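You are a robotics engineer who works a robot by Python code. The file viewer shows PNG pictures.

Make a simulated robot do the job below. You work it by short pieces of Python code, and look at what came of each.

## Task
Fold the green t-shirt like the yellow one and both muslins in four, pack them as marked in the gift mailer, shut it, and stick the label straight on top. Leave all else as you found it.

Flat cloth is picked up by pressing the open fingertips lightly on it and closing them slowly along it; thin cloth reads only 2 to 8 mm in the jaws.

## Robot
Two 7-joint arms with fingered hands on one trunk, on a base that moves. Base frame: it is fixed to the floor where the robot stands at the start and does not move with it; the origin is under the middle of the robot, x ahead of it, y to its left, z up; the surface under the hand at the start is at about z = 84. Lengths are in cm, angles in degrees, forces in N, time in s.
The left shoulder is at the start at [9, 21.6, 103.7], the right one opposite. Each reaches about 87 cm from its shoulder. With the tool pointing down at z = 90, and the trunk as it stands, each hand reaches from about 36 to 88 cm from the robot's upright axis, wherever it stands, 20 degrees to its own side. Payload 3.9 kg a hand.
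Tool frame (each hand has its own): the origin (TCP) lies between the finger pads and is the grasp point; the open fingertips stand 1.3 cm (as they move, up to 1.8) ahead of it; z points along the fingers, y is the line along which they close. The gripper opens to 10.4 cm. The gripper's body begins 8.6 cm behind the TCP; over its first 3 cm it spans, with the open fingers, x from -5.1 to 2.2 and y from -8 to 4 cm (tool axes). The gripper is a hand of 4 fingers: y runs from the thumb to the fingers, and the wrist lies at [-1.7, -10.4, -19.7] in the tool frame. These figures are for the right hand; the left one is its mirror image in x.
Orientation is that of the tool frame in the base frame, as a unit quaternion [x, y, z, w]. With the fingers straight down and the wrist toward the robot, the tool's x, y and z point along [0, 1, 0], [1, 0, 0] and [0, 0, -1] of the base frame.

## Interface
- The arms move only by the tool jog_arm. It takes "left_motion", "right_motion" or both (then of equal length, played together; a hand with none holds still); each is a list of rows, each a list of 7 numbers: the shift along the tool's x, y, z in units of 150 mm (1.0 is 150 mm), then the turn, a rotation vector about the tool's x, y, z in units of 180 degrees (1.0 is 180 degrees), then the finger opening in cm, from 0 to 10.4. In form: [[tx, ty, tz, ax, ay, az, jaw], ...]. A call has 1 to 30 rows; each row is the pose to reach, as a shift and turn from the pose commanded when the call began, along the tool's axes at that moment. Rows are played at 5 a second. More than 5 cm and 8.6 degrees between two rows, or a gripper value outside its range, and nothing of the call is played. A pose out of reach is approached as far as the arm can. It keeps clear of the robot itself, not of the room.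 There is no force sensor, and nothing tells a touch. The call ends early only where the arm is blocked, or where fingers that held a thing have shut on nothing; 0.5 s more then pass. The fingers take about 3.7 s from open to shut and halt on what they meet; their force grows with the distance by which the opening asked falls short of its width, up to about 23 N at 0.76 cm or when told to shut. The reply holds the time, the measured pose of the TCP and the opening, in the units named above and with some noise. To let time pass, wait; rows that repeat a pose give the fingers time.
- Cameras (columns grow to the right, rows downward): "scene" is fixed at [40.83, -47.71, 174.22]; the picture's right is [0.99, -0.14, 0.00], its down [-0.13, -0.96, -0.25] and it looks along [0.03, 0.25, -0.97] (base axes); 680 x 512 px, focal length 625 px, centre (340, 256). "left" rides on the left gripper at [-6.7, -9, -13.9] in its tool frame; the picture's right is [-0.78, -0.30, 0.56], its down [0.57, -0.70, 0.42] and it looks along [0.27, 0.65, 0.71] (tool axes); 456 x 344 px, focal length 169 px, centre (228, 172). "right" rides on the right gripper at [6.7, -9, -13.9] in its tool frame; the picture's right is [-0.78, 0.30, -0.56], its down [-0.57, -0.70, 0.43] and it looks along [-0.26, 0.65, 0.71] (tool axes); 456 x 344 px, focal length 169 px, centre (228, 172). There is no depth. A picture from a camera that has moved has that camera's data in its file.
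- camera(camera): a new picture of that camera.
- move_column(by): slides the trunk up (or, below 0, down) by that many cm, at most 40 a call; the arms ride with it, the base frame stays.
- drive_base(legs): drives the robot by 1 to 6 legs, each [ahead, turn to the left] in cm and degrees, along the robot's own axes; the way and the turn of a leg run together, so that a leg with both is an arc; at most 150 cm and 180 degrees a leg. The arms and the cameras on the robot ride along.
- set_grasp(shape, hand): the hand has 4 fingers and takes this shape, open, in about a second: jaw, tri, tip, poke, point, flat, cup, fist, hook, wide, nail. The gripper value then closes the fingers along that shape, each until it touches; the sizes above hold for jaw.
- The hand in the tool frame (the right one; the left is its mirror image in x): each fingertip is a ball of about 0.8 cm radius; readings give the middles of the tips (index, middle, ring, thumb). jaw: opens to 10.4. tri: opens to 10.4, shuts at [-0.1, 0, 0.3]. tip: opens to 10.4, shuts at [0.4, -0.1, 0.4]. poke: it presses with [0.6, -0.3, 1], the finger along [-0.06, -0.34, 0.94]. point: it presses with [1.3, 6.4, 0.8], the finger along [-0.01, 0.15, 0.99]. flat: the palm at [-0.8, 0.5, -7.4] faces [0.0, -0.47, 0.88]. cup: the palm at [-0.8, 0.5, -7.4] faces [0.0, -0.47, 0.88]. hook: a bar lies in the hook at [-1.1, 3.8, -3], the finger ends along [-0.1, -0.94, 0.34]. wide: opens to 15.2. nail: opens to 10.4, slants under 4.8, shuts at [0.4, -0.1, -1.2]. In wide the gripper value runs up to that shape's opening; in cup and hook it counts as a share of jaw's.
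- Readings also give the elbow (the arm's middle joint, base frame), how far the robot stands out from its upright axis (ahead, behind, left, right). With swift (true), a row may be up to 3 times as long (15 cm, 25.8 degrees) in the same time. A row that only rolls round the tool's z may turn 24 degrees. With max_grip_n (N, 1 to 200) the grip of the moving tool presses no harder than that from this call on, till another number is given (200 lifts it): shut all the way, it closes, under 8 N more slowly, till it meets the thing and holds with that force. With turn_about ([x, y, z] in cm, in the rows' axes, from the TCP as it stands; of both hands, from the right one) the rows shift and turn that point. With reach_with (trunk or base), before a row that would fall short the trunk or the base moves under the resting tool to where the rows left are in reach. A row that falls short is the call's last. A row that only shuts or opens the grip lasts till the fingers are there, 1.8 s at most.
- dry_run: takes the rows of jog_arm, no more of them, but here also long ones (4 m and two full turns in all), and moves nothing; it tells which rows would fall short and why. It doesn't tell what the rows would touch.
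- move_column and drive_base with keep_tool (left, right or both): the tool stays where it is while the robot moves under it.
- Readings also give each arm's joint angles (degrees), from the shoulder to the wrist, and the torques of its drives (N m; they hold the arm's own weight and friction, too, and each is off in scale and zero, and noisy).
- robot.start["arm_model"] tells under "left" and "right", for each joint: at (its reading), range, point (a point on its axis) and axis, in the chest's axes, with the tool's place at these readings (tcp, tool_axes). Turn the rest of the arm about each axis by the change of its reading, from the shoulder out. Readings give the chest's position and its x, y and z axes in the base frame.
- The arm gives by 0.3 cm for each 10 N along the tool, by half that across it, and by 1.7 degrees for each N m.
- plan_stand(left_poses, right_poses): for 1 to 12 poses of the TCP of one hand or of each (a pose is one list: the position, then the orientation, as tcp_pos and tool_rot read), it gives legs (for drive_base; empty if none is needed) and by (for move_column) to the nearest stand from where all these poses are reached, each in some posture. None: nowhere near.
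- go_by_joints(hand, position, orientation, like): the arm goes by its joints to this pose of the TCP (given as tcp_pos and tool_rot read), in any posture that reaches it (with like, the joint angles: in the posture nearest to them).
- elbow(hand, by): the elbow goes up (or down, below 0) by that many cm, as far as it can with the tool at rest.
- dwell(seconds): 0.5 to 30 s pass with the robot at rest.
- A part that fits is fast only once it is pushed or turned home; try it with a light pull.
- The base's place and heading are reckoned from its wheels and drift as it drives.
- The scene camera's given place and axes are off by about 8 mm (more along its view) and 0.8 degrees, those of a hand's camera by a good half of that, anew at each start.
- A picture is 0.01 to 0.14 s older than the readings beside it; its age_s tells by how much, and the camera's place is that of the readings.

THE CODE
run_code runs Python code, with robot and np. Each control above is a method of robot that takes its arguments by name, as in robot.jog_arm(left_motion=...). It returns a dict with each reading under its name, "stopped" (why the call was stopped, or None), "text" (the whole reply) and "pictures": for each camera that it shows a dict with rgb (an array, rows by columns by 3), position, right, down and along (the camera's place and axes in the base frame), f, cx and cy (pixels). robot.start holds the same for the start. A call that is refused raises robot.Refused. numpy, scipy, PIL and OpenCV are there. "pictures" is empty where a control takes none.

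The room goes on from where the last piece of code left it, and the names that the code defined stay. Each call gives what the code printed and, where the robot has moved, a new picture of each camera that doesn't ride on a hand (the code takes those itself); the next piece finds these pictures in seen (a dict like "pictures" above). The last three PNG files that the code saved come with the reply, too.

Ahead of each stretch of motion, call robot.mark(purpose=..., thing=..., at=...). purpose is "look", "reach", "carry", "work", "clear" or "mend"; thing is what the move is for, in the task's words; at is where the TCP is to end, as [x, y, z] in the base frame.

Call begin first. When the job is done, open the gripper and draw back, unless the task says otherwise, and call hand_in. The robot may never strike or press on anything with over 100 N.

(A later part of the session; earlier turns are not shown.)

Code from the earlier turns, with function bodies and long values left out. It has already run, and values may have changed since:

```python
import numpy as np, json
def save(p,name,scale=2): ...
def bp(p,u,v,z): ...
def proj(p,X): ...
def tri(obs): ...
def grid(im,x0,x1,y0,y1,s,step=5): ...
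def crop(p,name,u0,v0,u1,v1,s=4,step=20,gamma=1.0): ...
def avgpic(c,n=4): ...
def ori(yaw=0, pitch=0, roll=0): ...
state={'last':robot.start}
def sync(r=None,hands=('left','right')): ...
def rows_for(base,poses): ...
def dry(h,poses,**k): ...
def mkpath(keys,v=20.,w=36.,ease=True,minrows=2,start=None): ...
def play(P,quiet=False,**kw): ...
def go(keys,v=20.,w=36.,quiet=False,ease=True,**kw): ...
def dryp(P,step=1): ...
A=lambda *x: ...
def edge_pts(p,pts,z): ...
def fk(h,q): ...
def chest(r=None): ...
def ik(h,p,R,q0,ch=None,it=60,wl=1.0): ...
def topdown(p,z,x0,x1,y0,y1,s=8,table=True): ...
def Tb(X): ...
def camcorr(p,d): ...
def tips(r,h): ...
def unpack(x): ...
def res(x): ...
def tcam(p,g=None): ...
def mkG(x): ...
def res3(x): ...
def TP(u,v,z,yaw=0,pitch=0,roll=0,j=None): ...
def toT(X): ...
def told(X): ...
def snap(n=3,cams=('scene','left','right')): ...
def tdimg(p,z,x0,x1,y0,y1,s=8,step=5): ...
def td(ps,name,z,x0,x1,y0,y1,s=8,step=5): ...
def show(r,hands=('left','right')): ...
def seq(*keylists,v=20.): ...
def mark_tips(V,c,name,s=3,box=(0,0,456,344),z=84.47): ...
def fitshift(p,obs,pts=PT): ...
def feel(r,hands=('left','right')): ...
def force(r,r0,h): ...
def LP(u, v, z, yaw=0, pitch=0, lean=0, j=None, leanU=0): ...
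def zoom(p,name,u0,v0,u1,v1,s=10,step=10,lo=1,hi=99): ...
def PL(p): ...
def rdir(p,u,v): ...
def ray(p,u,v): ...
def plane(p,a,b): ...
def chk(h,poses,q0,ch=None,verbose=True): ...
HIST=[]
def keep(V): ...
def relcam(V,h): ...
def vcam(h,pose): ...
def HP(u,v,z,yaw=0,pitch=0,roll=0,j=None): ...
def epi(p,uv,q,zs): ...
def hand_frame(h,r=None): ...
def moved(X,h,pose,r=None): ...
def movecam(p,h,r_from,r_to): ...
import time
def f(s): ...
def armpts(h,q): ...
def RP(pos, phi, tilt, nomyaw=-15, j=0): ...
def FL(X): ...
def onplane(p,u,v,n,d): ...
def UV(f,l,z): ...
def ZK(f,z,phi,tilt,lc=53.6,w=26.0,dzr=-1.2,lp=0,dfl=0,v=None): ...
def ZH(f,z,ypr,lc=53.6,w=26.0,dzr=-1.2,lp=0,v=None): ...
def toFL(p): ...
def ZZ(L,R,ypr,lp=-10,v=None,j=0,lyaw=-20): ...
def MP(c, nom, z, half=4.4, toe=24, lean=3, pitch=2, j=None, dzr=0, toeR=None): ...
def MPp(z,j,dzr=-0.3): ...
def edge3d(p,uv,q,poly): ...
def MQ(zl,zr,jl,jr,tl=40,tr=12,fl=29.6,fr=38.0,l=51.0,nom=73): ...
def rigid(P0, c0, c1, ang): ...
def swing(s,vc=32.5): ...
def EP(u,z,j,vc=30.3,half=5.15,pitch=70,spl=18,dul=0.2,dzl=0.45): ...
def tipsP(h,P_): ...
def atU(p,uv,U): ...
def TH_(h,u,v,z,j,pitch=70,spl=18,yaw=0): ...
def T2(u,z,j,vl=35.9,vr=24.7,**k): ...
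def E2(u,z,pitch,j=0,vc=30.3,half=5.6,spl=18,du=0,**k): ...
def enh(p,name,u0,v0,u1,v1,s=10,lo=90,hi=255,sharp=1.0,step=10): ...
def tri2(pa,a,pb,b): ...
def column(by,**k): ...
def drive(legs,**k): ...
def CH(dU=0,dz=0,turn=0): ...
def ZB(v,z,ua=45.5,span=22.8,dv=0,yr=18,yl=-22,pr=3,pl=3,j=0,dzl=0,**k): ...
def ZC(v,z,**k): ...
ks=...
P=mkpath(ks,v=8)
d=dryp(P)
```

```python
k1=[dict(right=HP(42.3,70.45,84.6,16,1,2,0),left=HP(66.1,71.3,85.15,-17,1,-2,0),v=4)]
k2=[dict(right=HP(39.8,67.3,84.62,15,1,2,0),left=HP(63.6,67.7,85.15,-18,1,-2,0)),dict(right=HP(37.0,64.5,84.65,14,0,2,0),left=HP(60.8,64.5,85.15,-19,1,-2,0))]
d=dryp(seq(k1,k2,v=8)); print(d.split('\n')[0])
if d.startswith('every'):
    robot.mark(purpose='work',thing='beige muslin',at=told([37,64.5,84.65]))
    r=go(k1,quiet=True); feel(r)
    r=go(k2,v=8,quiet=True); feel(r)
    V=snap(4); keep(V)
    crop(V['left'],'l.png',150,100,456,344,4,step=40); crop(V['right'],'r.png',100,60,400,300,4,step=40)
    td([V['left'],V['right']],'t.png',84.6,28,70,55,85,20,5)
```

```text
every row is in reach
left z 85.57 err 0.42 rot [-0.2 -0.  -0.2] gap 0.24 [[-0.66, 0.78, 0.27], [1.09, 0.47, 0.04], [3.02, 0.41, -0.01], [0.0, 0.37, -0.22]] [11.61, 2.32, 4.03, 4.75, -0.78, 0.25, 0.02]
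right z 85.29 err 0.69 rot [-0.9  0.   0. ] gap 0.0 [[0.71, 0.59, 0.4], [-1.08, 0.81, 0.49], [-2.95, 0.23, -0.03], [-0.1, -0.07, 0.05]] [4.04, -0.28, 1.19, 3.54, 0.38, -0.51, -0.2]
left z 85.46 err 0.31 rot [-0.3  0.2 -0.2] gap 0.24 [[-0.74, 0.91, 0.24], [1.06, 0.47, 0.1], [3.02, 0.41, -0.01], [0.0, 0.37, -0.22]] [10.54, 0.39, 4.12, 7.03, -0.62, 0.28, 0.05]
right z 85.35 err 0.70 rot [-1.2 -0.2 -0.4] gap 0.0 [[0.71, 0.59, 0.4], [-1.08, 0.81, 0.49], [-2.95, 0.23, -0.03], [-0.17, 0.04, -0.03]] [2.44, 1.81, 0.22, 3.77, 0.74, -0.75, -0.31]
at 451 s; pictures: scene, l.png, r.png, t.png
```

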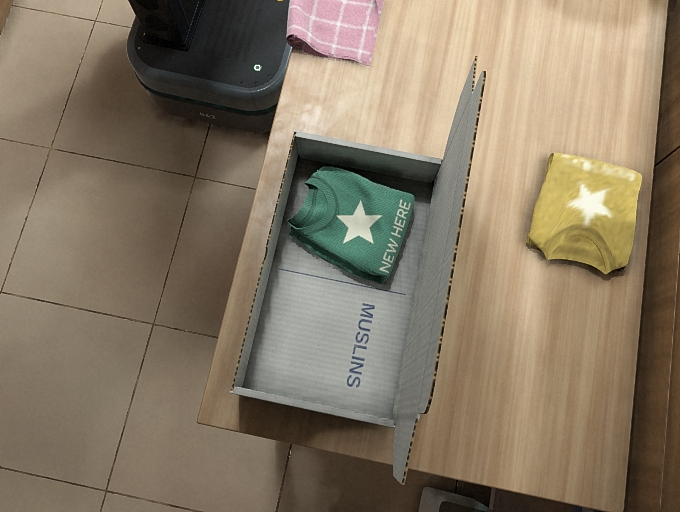

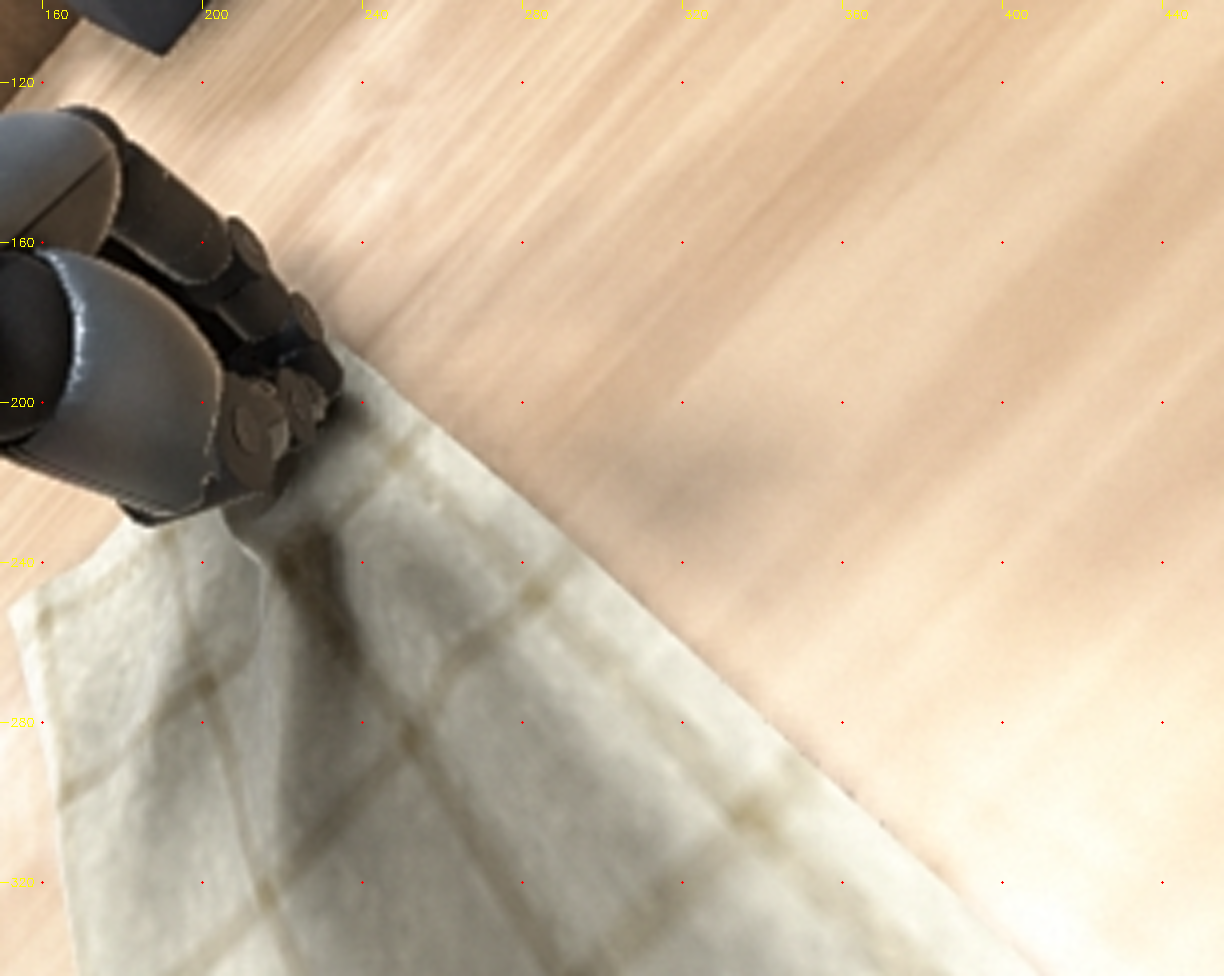

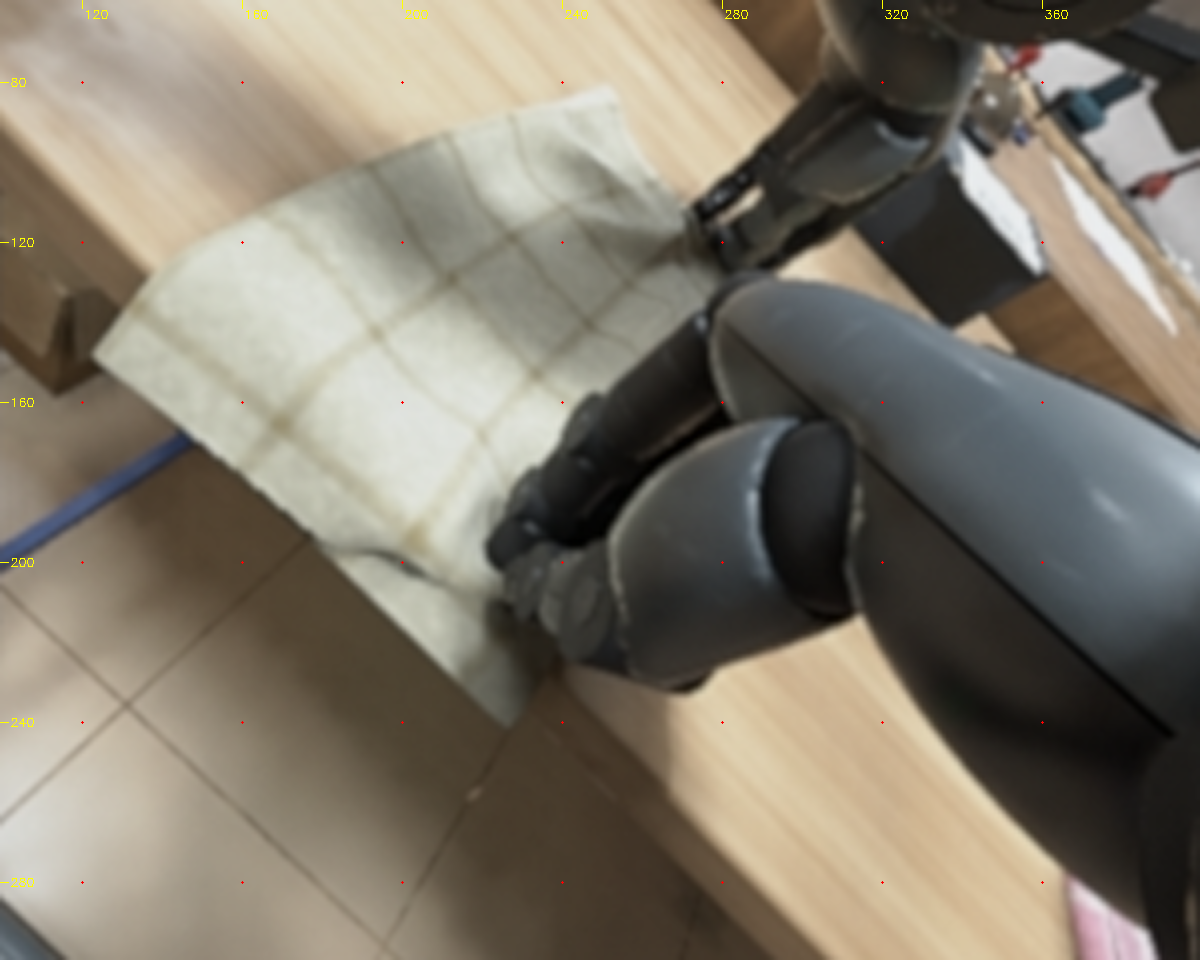

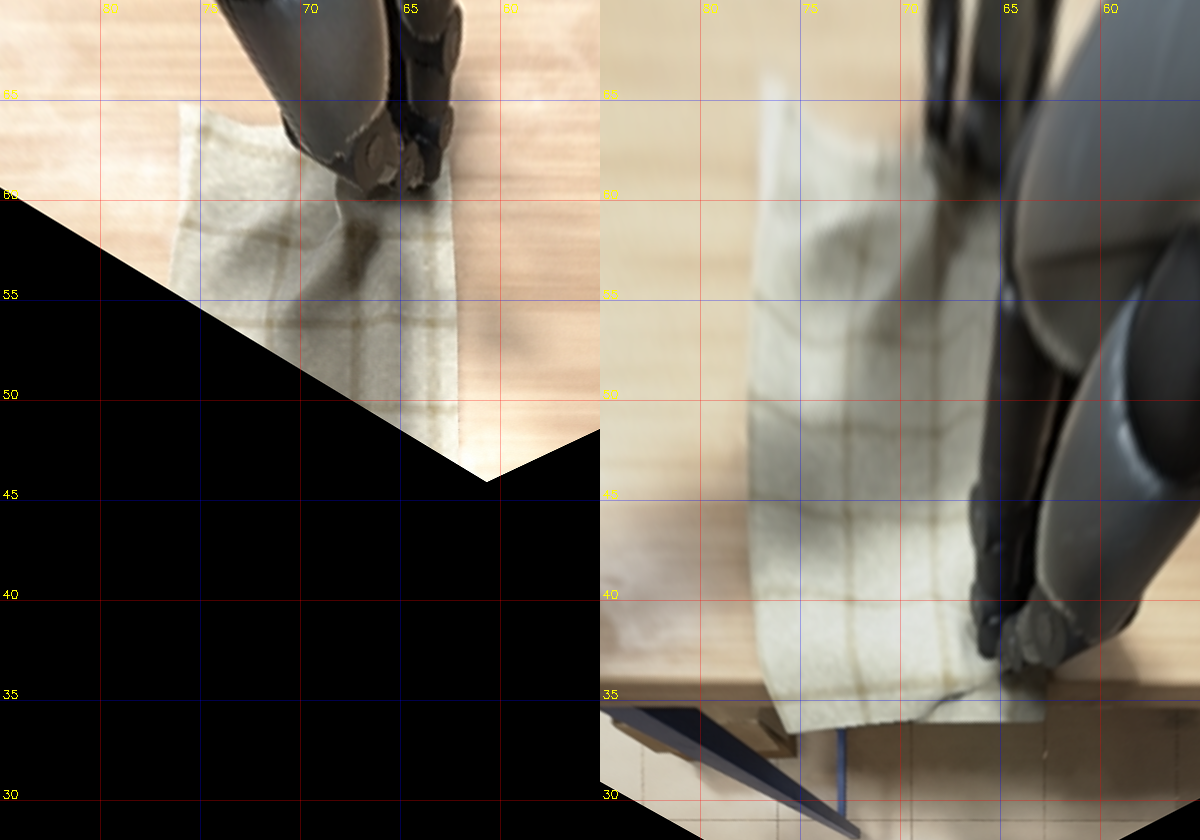

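```python
VC=69.7
def Eb(u,z,pitch,j=0,**k):
    k.setdefault('vc',VC); return E2(u,z,pitch,j,**k)
k1=[dict(right=HP(36.9,64.5,85.55,14,0,2,0.3),left=HP(60.9,64.5,85.7,-19,1,-2,0.3),t=0.3),
    dict(right=HP(35.7,64.2,85.65,14,0,2,3.0),left=HP(62.1,64.1,85.8,-19,1,-2,3.0),t=1.1),
    dict(right=HP(35.0,64.0,88.5,12,3,4,3.6),left=HP(62.3,64.5,89.5,-19,3,-3,3.6),t=0.5),
    dict(right=HP(32,64.3,90,5,25,12,5),left=HP(46,75,93,-10,20,-12,5)),
    Eb(30.5,87.8,55,6),Eb(29.8,85,70,6.5)]
P=mkpath(k1,v=17)
d=dryp(P); print(len(P['left']),d.split('\n')[0],'min cam',min(np.linalg.norm(vcam('left',a)['position']-vcam('right',b)['position']) for a,b in zip(P['left'],P['right'])))
for i in range(0,len(P['left']),2): print(i,tipsP('left',P['left'][i])[[1,3]].round(1).tolist(),tipsP('right',P['right'][i])[[1,3]].round(1).tolist())
if d.startswith('every'):
    robot.mark(purpose='reach',thing='beige muslin',at=told([29.3,64.5,84.6]))
    n=17
    r=play({h:P[h][:n] for h in P}); P2={h:P[h][n:] for h in P}
    V=snap(4); keep(V)
    crop(V['left'],'l.png',150,100,456,344,4,step=40); crop(V['right'],'r.png',60,60,400,340,4,step=40)
    td([V['left'],V['right']],'t.png',84.6,28,70,55,85,20,5)
```

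```text
25 every row is in reach min cam 5.342365608458209
0 [[61.9, 65.3, 84.8], [60.0, 64.8, 85.0]] [[38.0, 63.6, 84.4], [36.1, 64.3, 84.6]]
2 [[62.3, 65.2, 85.3], [59.9, 64.8, 85.4]] [[38.1, 63.7, 85.1], [35.8, 64.2, 85.3]]
4 [[63.2, 64.8, 85.3], [59.9, 64.8, 85.4]] [[38.2, 63.7, 85.1], [34.9, 64.0, 85.3]]
6 [[64.2, 64.5, 85.3], [59.9, 64.8, 85.4]] [[38.3, 63.7, 85.2], [33.9, 63.8, 85.3]]
8 [[64.9, 64.4, 86.1], [59.9, 65.0, 86.2]] [[38.1, 63.7, 85.8], [33.1, 63.6, 86.0]]
10 [[65.1, 64.7, 89.4], [59.7, 65.4, 89.3]] [[37.7, 63.5, 88.3], [32.3, 63.5, 88.1]]
12 [[61.6, 67.8, 91.2], [55.8, 68.5, 90.7]] [[37.1, 63.5, 89.3], [31.2, 63.5, 88.6]]
14 [[55.1, 72.7, 92.7], [48.8, 73.0, 91.6]] [[36.1, 63.5, 90.2], [30.0, 63.9, 88.6]]
16 [[48.8, 75.5, 93.6], [42.3, 75.6, 91.5]] [[35.2, 63.6, 90.9], [29.0, 64.1, 88.2]]
18 [[41.5, 75.9, 93.0], [35.2, 75.6, 89.4]] [[34.3, 63.6, 90.9], [28.4, 64.4, 87.0]]
20 [[34.5, 75.7, 91.4], [29.2, 74.9, 86.0]] [[33.3, 63.7, 90.4], [28.1, 64.6, 85.0]]
22 [[32.2, 75.8, 89.7], [28.1, 74.7, 82.9]] [[32.1, 63.6, 89.3], [28.0, 64.7, 82.5]]
24 [[31.6, 75.7, 88.7], [28.4, 74.7, 81.1]] [[31.4, 63.6, 88.1], [28.2, 64.6, 80.6]]
left tcp [45.09 75.08 93.12] err [-0.27 -0.03  0.14] rot [0.1 0.  0. ] gap 4.95 elbow [  6. 107. 113.] q [-15.5, 49.8, -44.4, 123.5, -33.2, -33.6, 80.5]
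right tcp [31.93 64.36 89.99] err [ 0.03  0.05 -0.  ] rot [-0.3  0.1  0. ] gap 4.95 elbow [ 10.  24. 110.] q [2.9, 44.0, -87.4, 115.6, -64.8, -64.4, 111.2]
t 455.2 stopped None chest [  2.57  64.63 133.11]
at 455 s; pictures: scene, l.png, r.png, t.png
```

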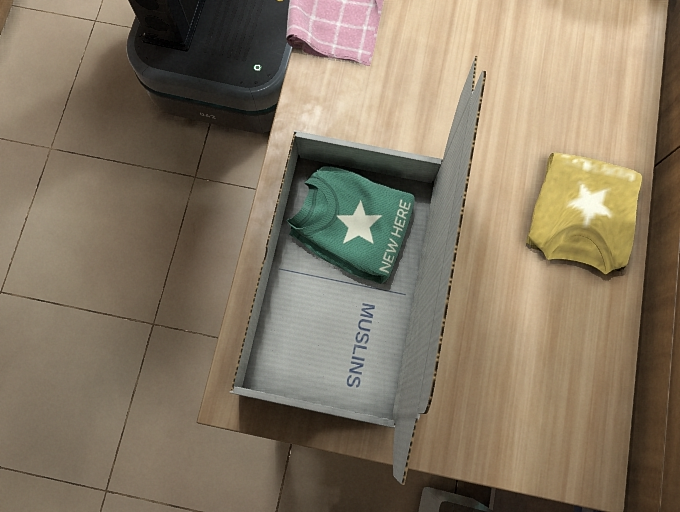

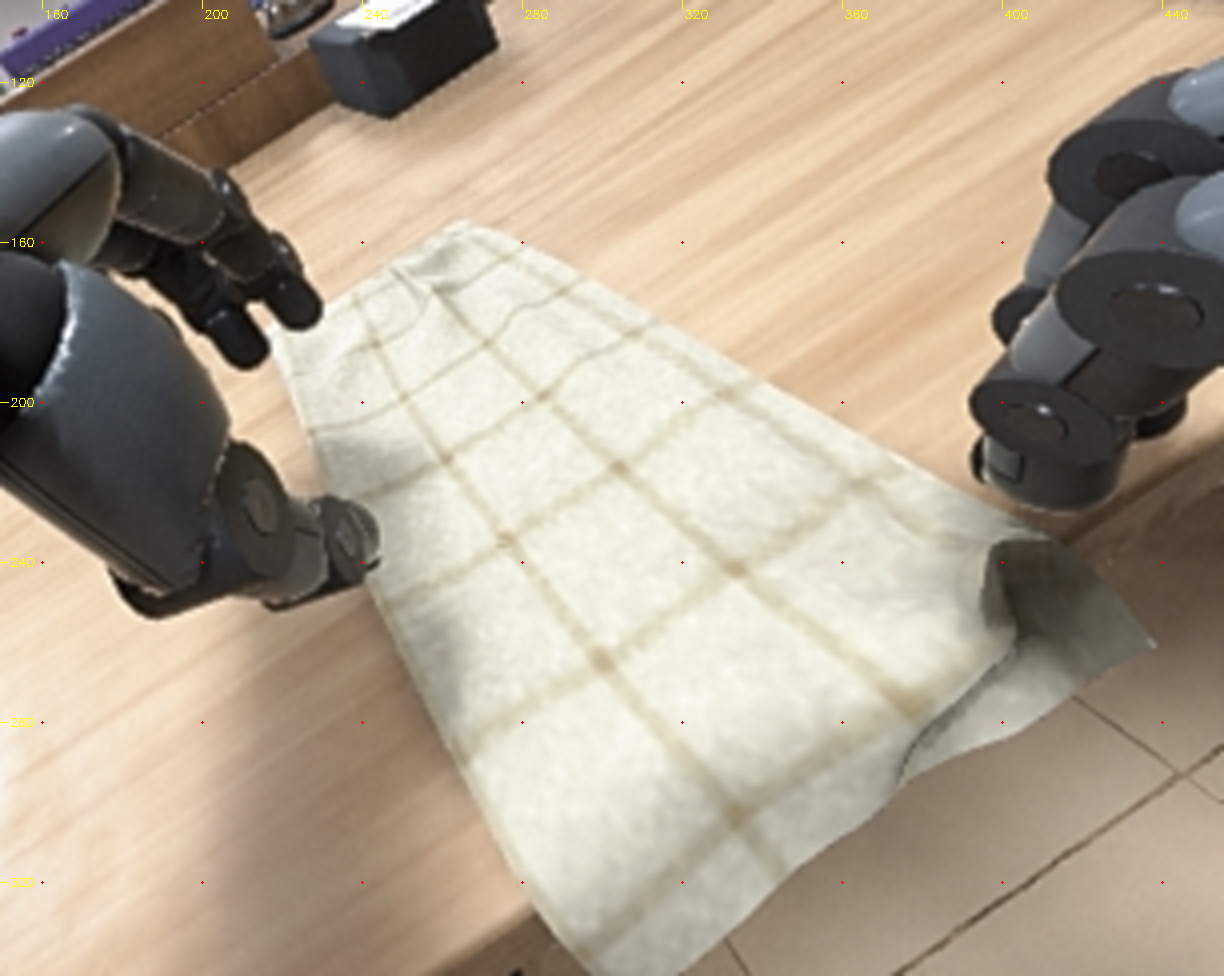

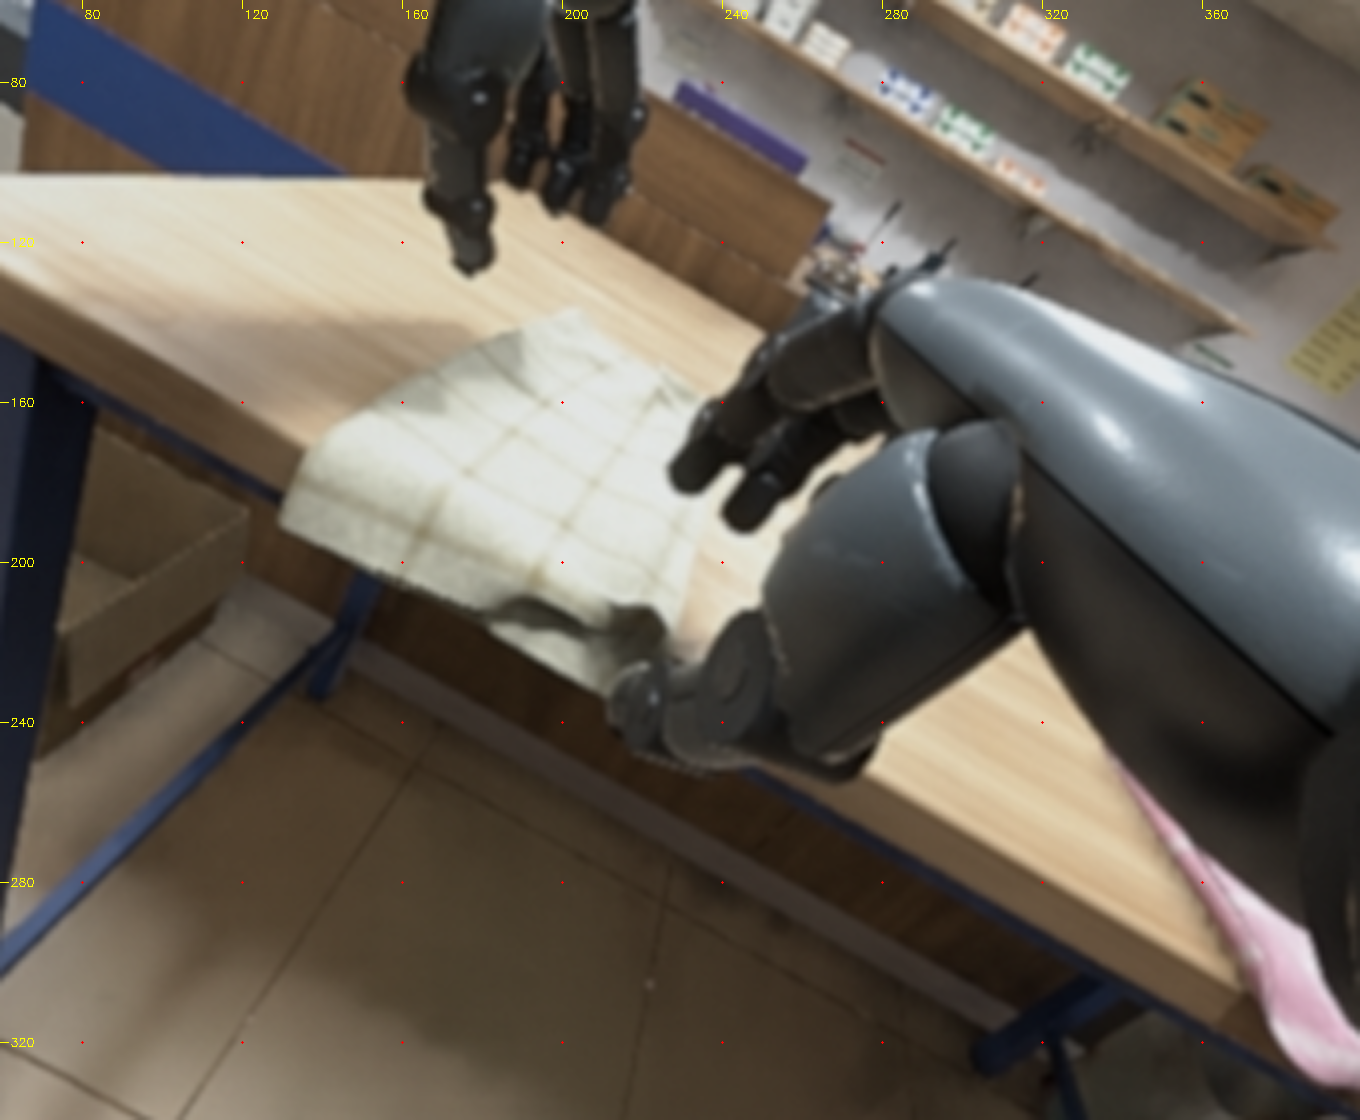

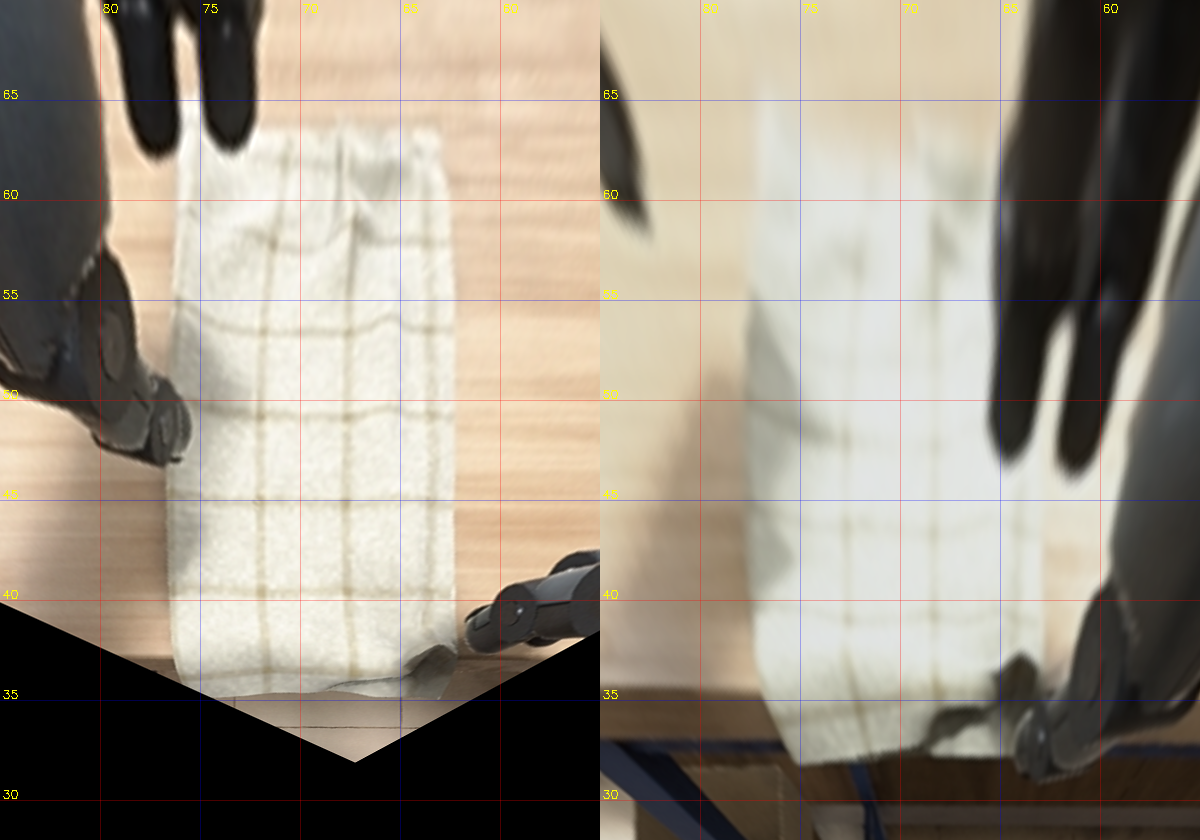

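```python
enh(V['left'],'a.png',350,210,450,310,10,lo=20,hi=255,sharp=0.5)
r=play(P2)
V=snap(5); keep(V)
crop(V['left'],'l.png',190,130,380,270,7,step=10,gamma=0.8); crop(V['right'],'r.png',80,140,290,280,6,step=10,gamma=0.8)
```

```text
left tcp [29.4  74.75 85.3 ] err [-0.1  -0.05  0.2 ] rot [ 0.1  0.2 -0.2] gap 6.36 elbow [  2. 102. 110.] q [-20.1, 36.0, -57.6, 74.8, -135.7, -82.3, 163.8]
right tcp [29.32 64.58 84.6 ] err [0.02 0.03 0.05] rot [-0.3  0.1  0. ] gap 6.48 elbow [ 10.  33. 106.] q [3.7, 23.8, -92.4, 63.3, -110.4, -93.6, 148.9]
t 458.2 stopped None chest [  2.57  64.6  133.14]
at 458 s; pictures: scene, a.png, l.png, r.png
```

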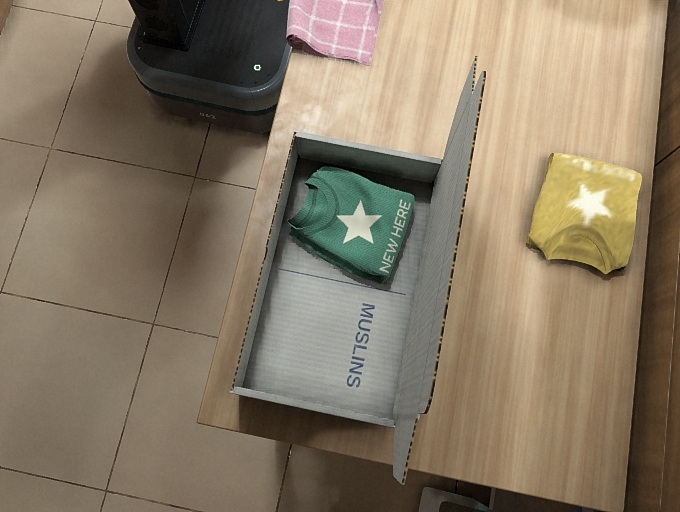

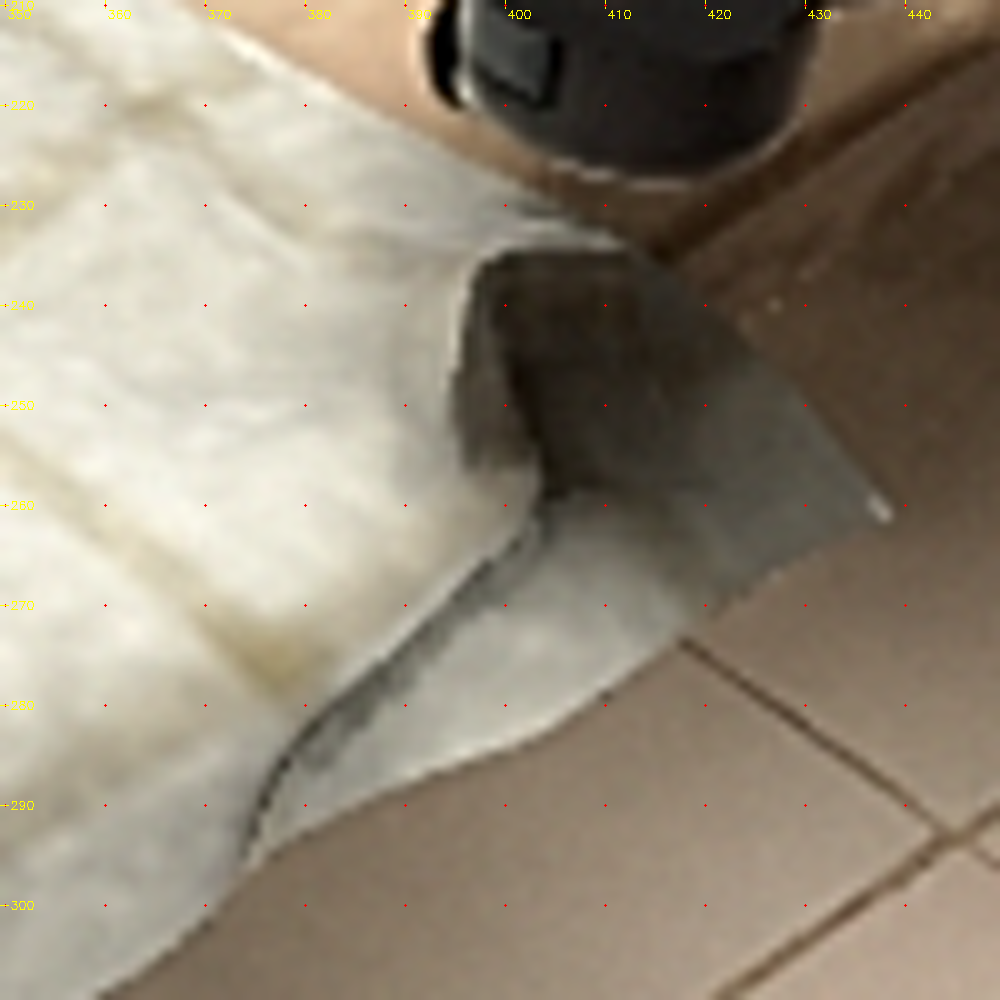

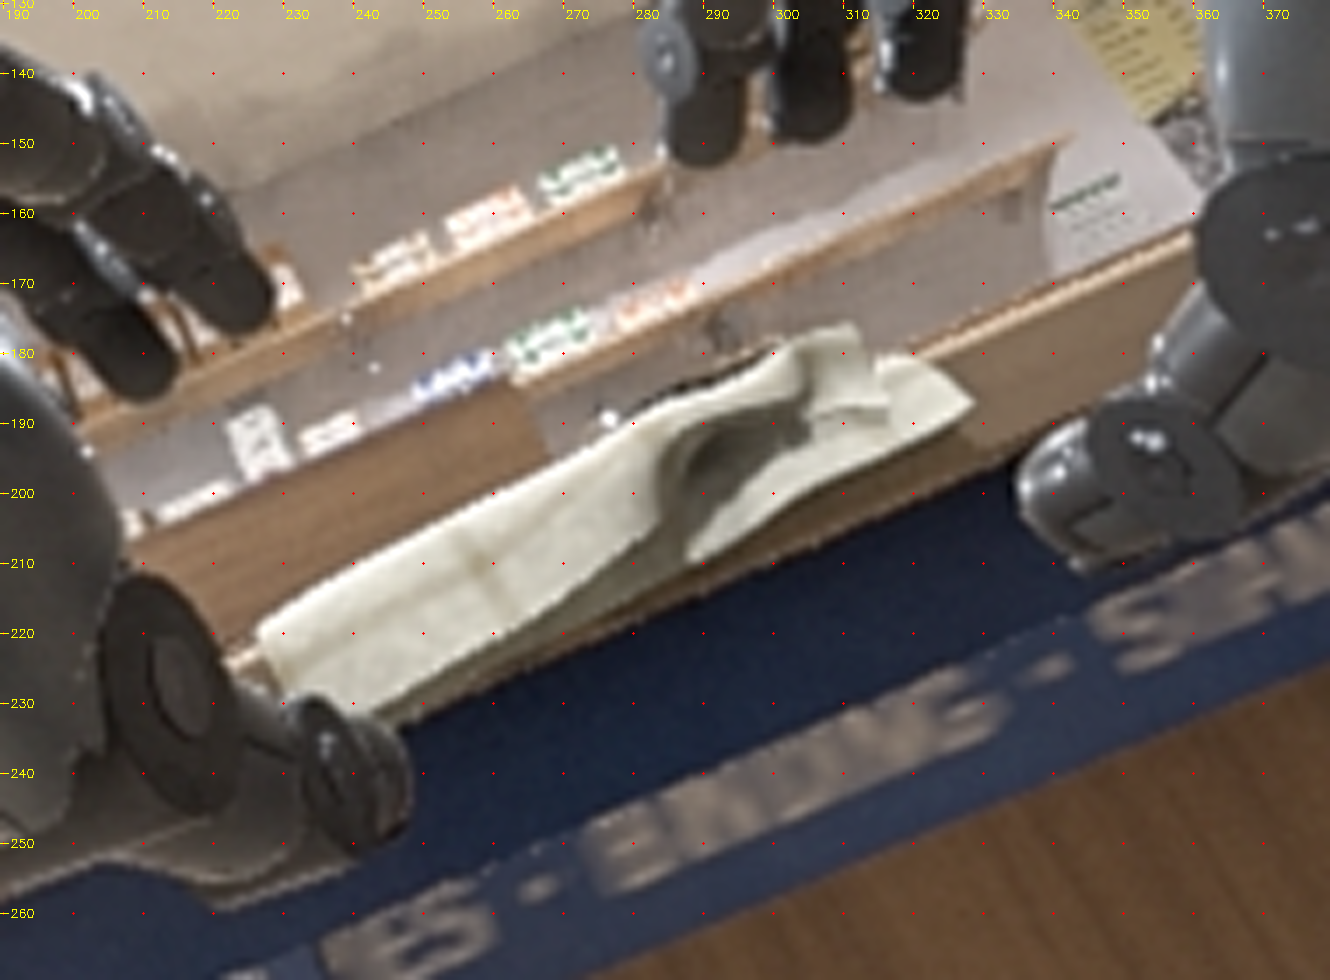

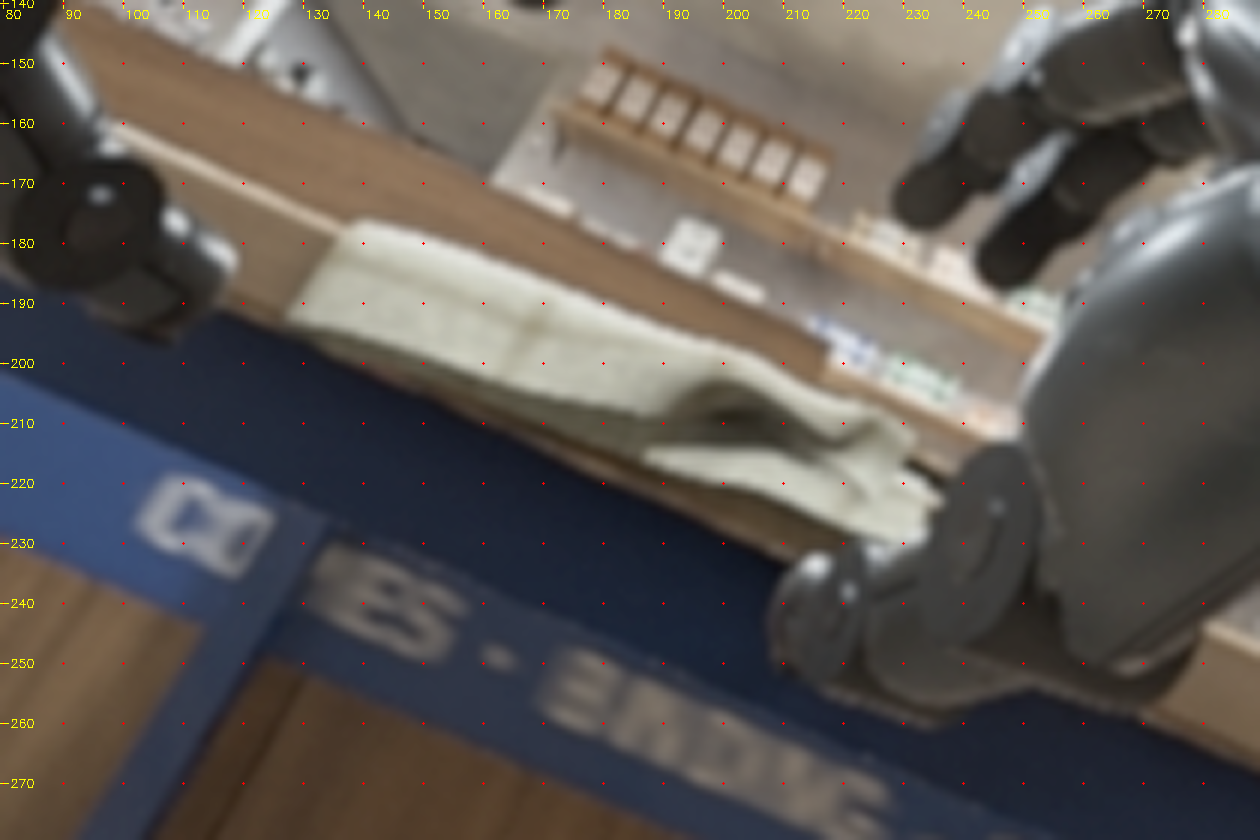

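```python
def uz_line(p,uv):
    o,d=ray(p,*uv); return o[[0,2]],d[[0,2]]/np.linalg.norm(d[[0,2]])
def edge_fit(obs):
    M=np.zeros((2,2)); b=np.zeros(2)
    for p,uv in obs:
        o,d=uz_line(p,uv); N=np.eye(2)-np.outer(d,d); M+=N; b+=N@o
    return np.linalg.solve(M,b).round(2)
n=len(HIST); Hp=HIST[n-2]; Hq=HIST[n-3]
print('left',edge_fit([(V['left'],(322,180.5)),(Hp['left'],(420,231))]),edge_fit([(V['left'],(358,163)),(Hp['left'],(447,213))]),edge_fit([(V['left'],(222,223)),(Hp['left'],(283,327))]))
print('right',edge_fit([(V['right'],(135,177.5)),(Hp['right'],(136,171))]),edge_fit([(V['right'],(284,243)),(Hp['right'],(280,249))]),edge_fit([(V['right'],(135,177.5)),(Hq['right'],(137,129))]),edge_fit([(V['right'],(284,243)),(Hq['right'],(240,228))]))
for nm,uv in [('low R',(328,187)),('low mid',(288,210)),('low L',(245,232)),('ridge',(310,176)),('tip',(316,188))]: print('L',nm,atU(V['left'],uv,35.6))
for nm,uv in [('corner L',(127,193)),('mid',(187,216)),('R',(222,229))]: print('R',nm,atU(V['right'],uv,34.8))
print(state['last']['left joints allow a turn about the tool\'s z of'])
```

```text
left [37.37 84.19] [37.26 84.38] [37.24 84.4 ]
right [36.61 83.79] [37.25 83.95] [36.39 83.76] [36.67 83.88]
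L low R [35.6  62.2  82.99]
L low mid [35.6  68.17 82.37]
L low L [35.6  74.48 82.01]
L ridge [35.6  63.43 85.22]
L tip [35.6  63.59 83.48]
R corner L [34.8  76.92 81.43]
R mid [34.8  68.8  81.81]
R R [34.8  63.93 82.08]
[160.0, -20.0]
at 458 s; pictures: none, as the robot has not moved
```

```python
OFF={'left':A(0.05,0.5,-0.2),'right':A(0.75,-0.45,0.25)}; E=37.35
vl,vr=75.2,64.35
def T3(l,r_,**k):
    d=dict(left=TH_('left',E+l[0],vl,l[1],l[2]),right=TH_('right',E+r_[0],vr,r_[1],r_[2])); d.update(k); return d
ks=[T3((-4.5,80.1,6.0),(-4.5,80.1,5.8)),T3((0.5,80.1,5.8),(-1.0,80.1,5.4)),
    T3((0.2,80.5,5.3),(-0.75,80.2,3.6),t=0.7),T3((-1.1,81.4,4.0),(-1.6,81.0,2.8),t=0.6),
    T3((-1.4,82.5,2.5),(-1.55,82.3,1.45),t=0.6),T3((-1.3,83.4,1.1),(-1.45,83.3,0.5),t=0.5),T3((-1.25,84.0,0),(-1.4,83.9,0),t=0.5)]
P=mkpath(ks,v=10)
d=dryp(P); print(len(P['left']),d.split('\n')[0],'min cam',min(np.linalg.norm(vcam('left',a)['position']-vcam('right',b)['position']) for a,b in zip(P['left'],P['right'])))
for i in range(0,len(P['left'])): print(i,(tipsP('left',P['left'][i])+OFF['left']-A(E,0,0))[[1,3]].round(1).tolist(),(tipsP('right',P['right'][i])+OFF['right']-A(E,0,0))[[0,1,3]].round(1).tolist())
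```

```text
21 every row is in reach min cam 5.4181279632422426
0 [[-5.2, 76.2, 88.2], [-8.4, 75.2, 80.8]] [[-5.3, 65.1, 88.3], [-4.7, 63.2, 88.1], [-7.9, 64.2, 80.7]]
1 [[-3.6, 76.2, 87.6], [-6.7, 75.2, 80.4]] [[-3.9, 65.2, 87.7], [-3.3, 63.3, 87.5], [-6.4, 64.3, 80.3]]
2 [[-1.7, 76.2, 87.2], [-4.7, 75.2, 80.1]] [[-2.3, 65.2, 87.2], [-1.7, 63.3, 87.0], [-4.7, 64.3, 80.1]]
3 [[0.7, 76.2, 87.1], [-2.3, 75.2, 80.1]] [[-0.6, 65.2, 87.0], [0.0, 63.4, 86.8], [-2.9, 64.4, 80.1]]
4 [[3.0, 76.2, 87.0], [-0.0, 75.2, 80.1]] [[0.9, 65.2, 86.9], [1.5, 63.3, 86.7], [-1.4, 64.4, 80.1]]
5 [[3.5, 76.2, 87.0], [0.5, 75.2, 80.1]] [[1.2, 65.2, 86.7], [1.8, 63.3, 86.5], [-1.0, 64.4, 80.1]]
6 [[3.4, 76.2, 86.9], [0.5, 75.2, 80.2]] [[1.1, 65.2, 86.2], [1.7, 63.3, 86.0], [-0.9, 64.4, 80.1]]
7 [[3.2, 76.2, 86.9], [0.4, 75.2, 80.3]] [[1.0, 65.2, 85.6], [1.6, 63.3, 85.4], [-0.8, 64.4, 80.1]]
8 [[3.0, 76.2, 86.9], [0.2, 75.2, 80.5]] [[0.9, 65.2, 85.2], [1.5, 63.3, 85.0], [-0.8, 64.4, 80.2]]
9 [[2.6, 76.2, 86.8], [-0.1, 75.2, 80.7]] [[0.6, 65.2, 85.2], [1.2, 63.3, 84.9], [-0.9, 64.4, 80.4]]
10 [[1.9, 76.2, 86.7], [-0.6, 75.2, 81.0]] [[0.2, 65.2, 85.2], [0.8, 63.3, 85.0], [-1.3, 64.4, 80.6]]
11 [[1.3, 76.2, 86.6], [-1.1, 75.2, 81.4]] [[-0.2, 65.2, 85.3], [0.4, 63.3, 85.1], [-1.6, 64.4, 81.0]]
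12 [[1.0, 76.2, 86.5], [-1.2, 75.2, 81.7]] [[-0.4, 65.2, 85.3], [0.2, 63.3, 85.1], [-1.6, 64.4, 81.3]]
13 [[0.7, 76.2, 86.4], [-1.4, 75.2, 82.1]] [[-0.5, 65.2, 85.3], [0.1, 63.3, 85.1], [-1.6, 64.4, 81.8]]
14 [[0.5, 76.2, 86.3], [-1.4, 75.2, 82.5]] [[-0.6, 65.2, 85.3], [-0.0, 63.3, 85.1], [-1.6, 64.4, 82.3]]
15 [[0.3, 76.2, 86.1], [-1.4, 75.2, 82.8]] [[-0.7, 65.2, 85.3], [-0.1, 63.3, 85.1], [-1.5, 64.4, 82.7]]
16 [[0.2, 76.2, 86.0], [-1.3, 75.2, 83.2]] [[-0.8, 65.2, 85.4], [-0.2, 63.3, 85.2], [-1.5, 64.4, 83.1]]
17 [[0.0, 76.2, 85.8], [-1.3, 75.2, 83.5]] [[-0.9, 65.2, 85.4], [-0.3, 63.3, 85.2], [-1.4, 64.4, 83.4]]
18 [[-0.1, 76.2, 85.6], [-1.3, 75.2, 83.8]] [[-1.0, 65.2, 85.5], [-0.4, 63.3, 85.3], [-1.4, 64.4, 83.7]]
19 [[-0.2, 76.2, 85.5], [-1.3, 75.2, 83.9]] [[-1.0, 65.2, 85.5], [-0.4, 63.3, 85.3], [-1.4, 64.4, 83.9]]
20 [[-0.2, 76.2, 85.4], [-1.2, 75.2, 84.0]] [[-1.0, 65.2, 85.5], [-0.4, 63.3, 85.3], [-1.4, 64.4, 83.9]]
at 458 s; pictures: scene
```

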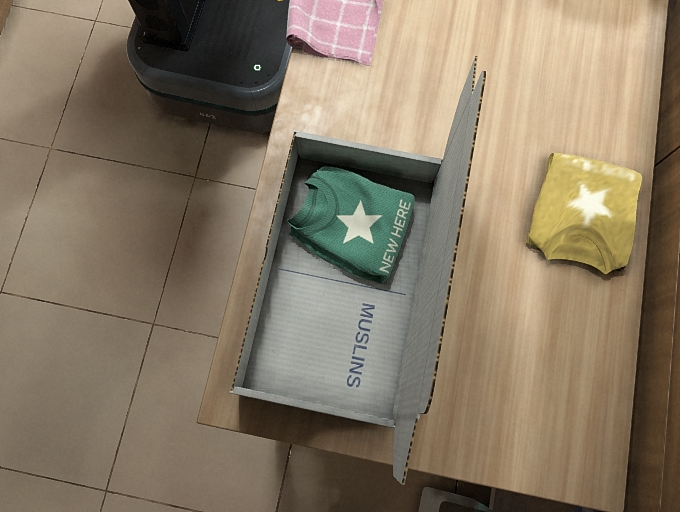

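```python
vr=64.45
ks=[T3((-4.5,80.1,6.0),(-4.5,80.1,5.8)),T3((0.5,80.1,5.8),(-0.6,80.1,5.4)),
    T3((0.2,80.5,5.3),(-0.35,80.15,3.6),t=0.7),T3((-1.1,81.4,4.0),(-1.55,80.9,2.8),t=0.7),
    T3((-1.4,82.5,2.5),(-1.55,82.3,1.45),t=0.6),T3((-1.3,83.4,1.1),(-1.45,83.3,0.5),t=0.5),T3((-1.25,84.0,0),(-1.4,83.9,0),t=0.5)]
P=mkpath(ks,v=10); d=dryp(P); print(len(P['left']),d.split('\n')[0])
if d.startswith('every'):
    n=15; r=play({h:P[h][:n] for h in P}); P2={h:P[h][n:] for h in P}; feel(r)
    V=snap(4); keep(V)
    crop(V['left'],'l.png',190,120,380,260,7,step=10,gamma=0.7); crop(V['right'],'r.png',80,120,290,260,6,step=10,gamma=0.7)
```

```text
22 every row is in reach
left tcp [36.37 74.85 84.8 ] err [-0.1   0.05  0.12] rot [ 0.2  0.2 -0.3] gap 2.92 elbow [  6. 101. 108.] q [-11.8, 35.3, -58.1, 71.9, -130.5, -78.2, 165.1]
right tcp [35.4  64.81 83.48] err [0.02 0.   0.08] rot [-0.2  0.  -0.1] gap 1.46 elbow [ 13.  34. 105.] q [8.3, 21.2, -89.4, 58.0, -107.9, -89.5, 153.1]
t 461.8 stopped None chest [  2.6   64.63 133.11]
left z 84.80 err 0.12 rot [ 0.2  0.2 -0.3] gap 2.92 [[-0.88, 2.26, 0.36], [1.1, 2.28, 0.34], [3.07, 2.21, 0.05], [0.02, -2.16, 0.31]] [0.59, 2.73, 1.0, 6.92, 0.13, -1.5, 0.04]
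right z 83.48 err 0.08 rot [-0.2  0.  -0.1] gap 1.46 [[0.8, 1.16, 0.33], [-1.13, 1.51, 0.21], [-3.04, 1.6, -0.03], [0.1, -0.7, 0.0]] [3.46, -2.1, 1.33, 4.93, -0.17, -0.91, -0.08]
at 462 s; pictures: scene, l.png, r.png
```

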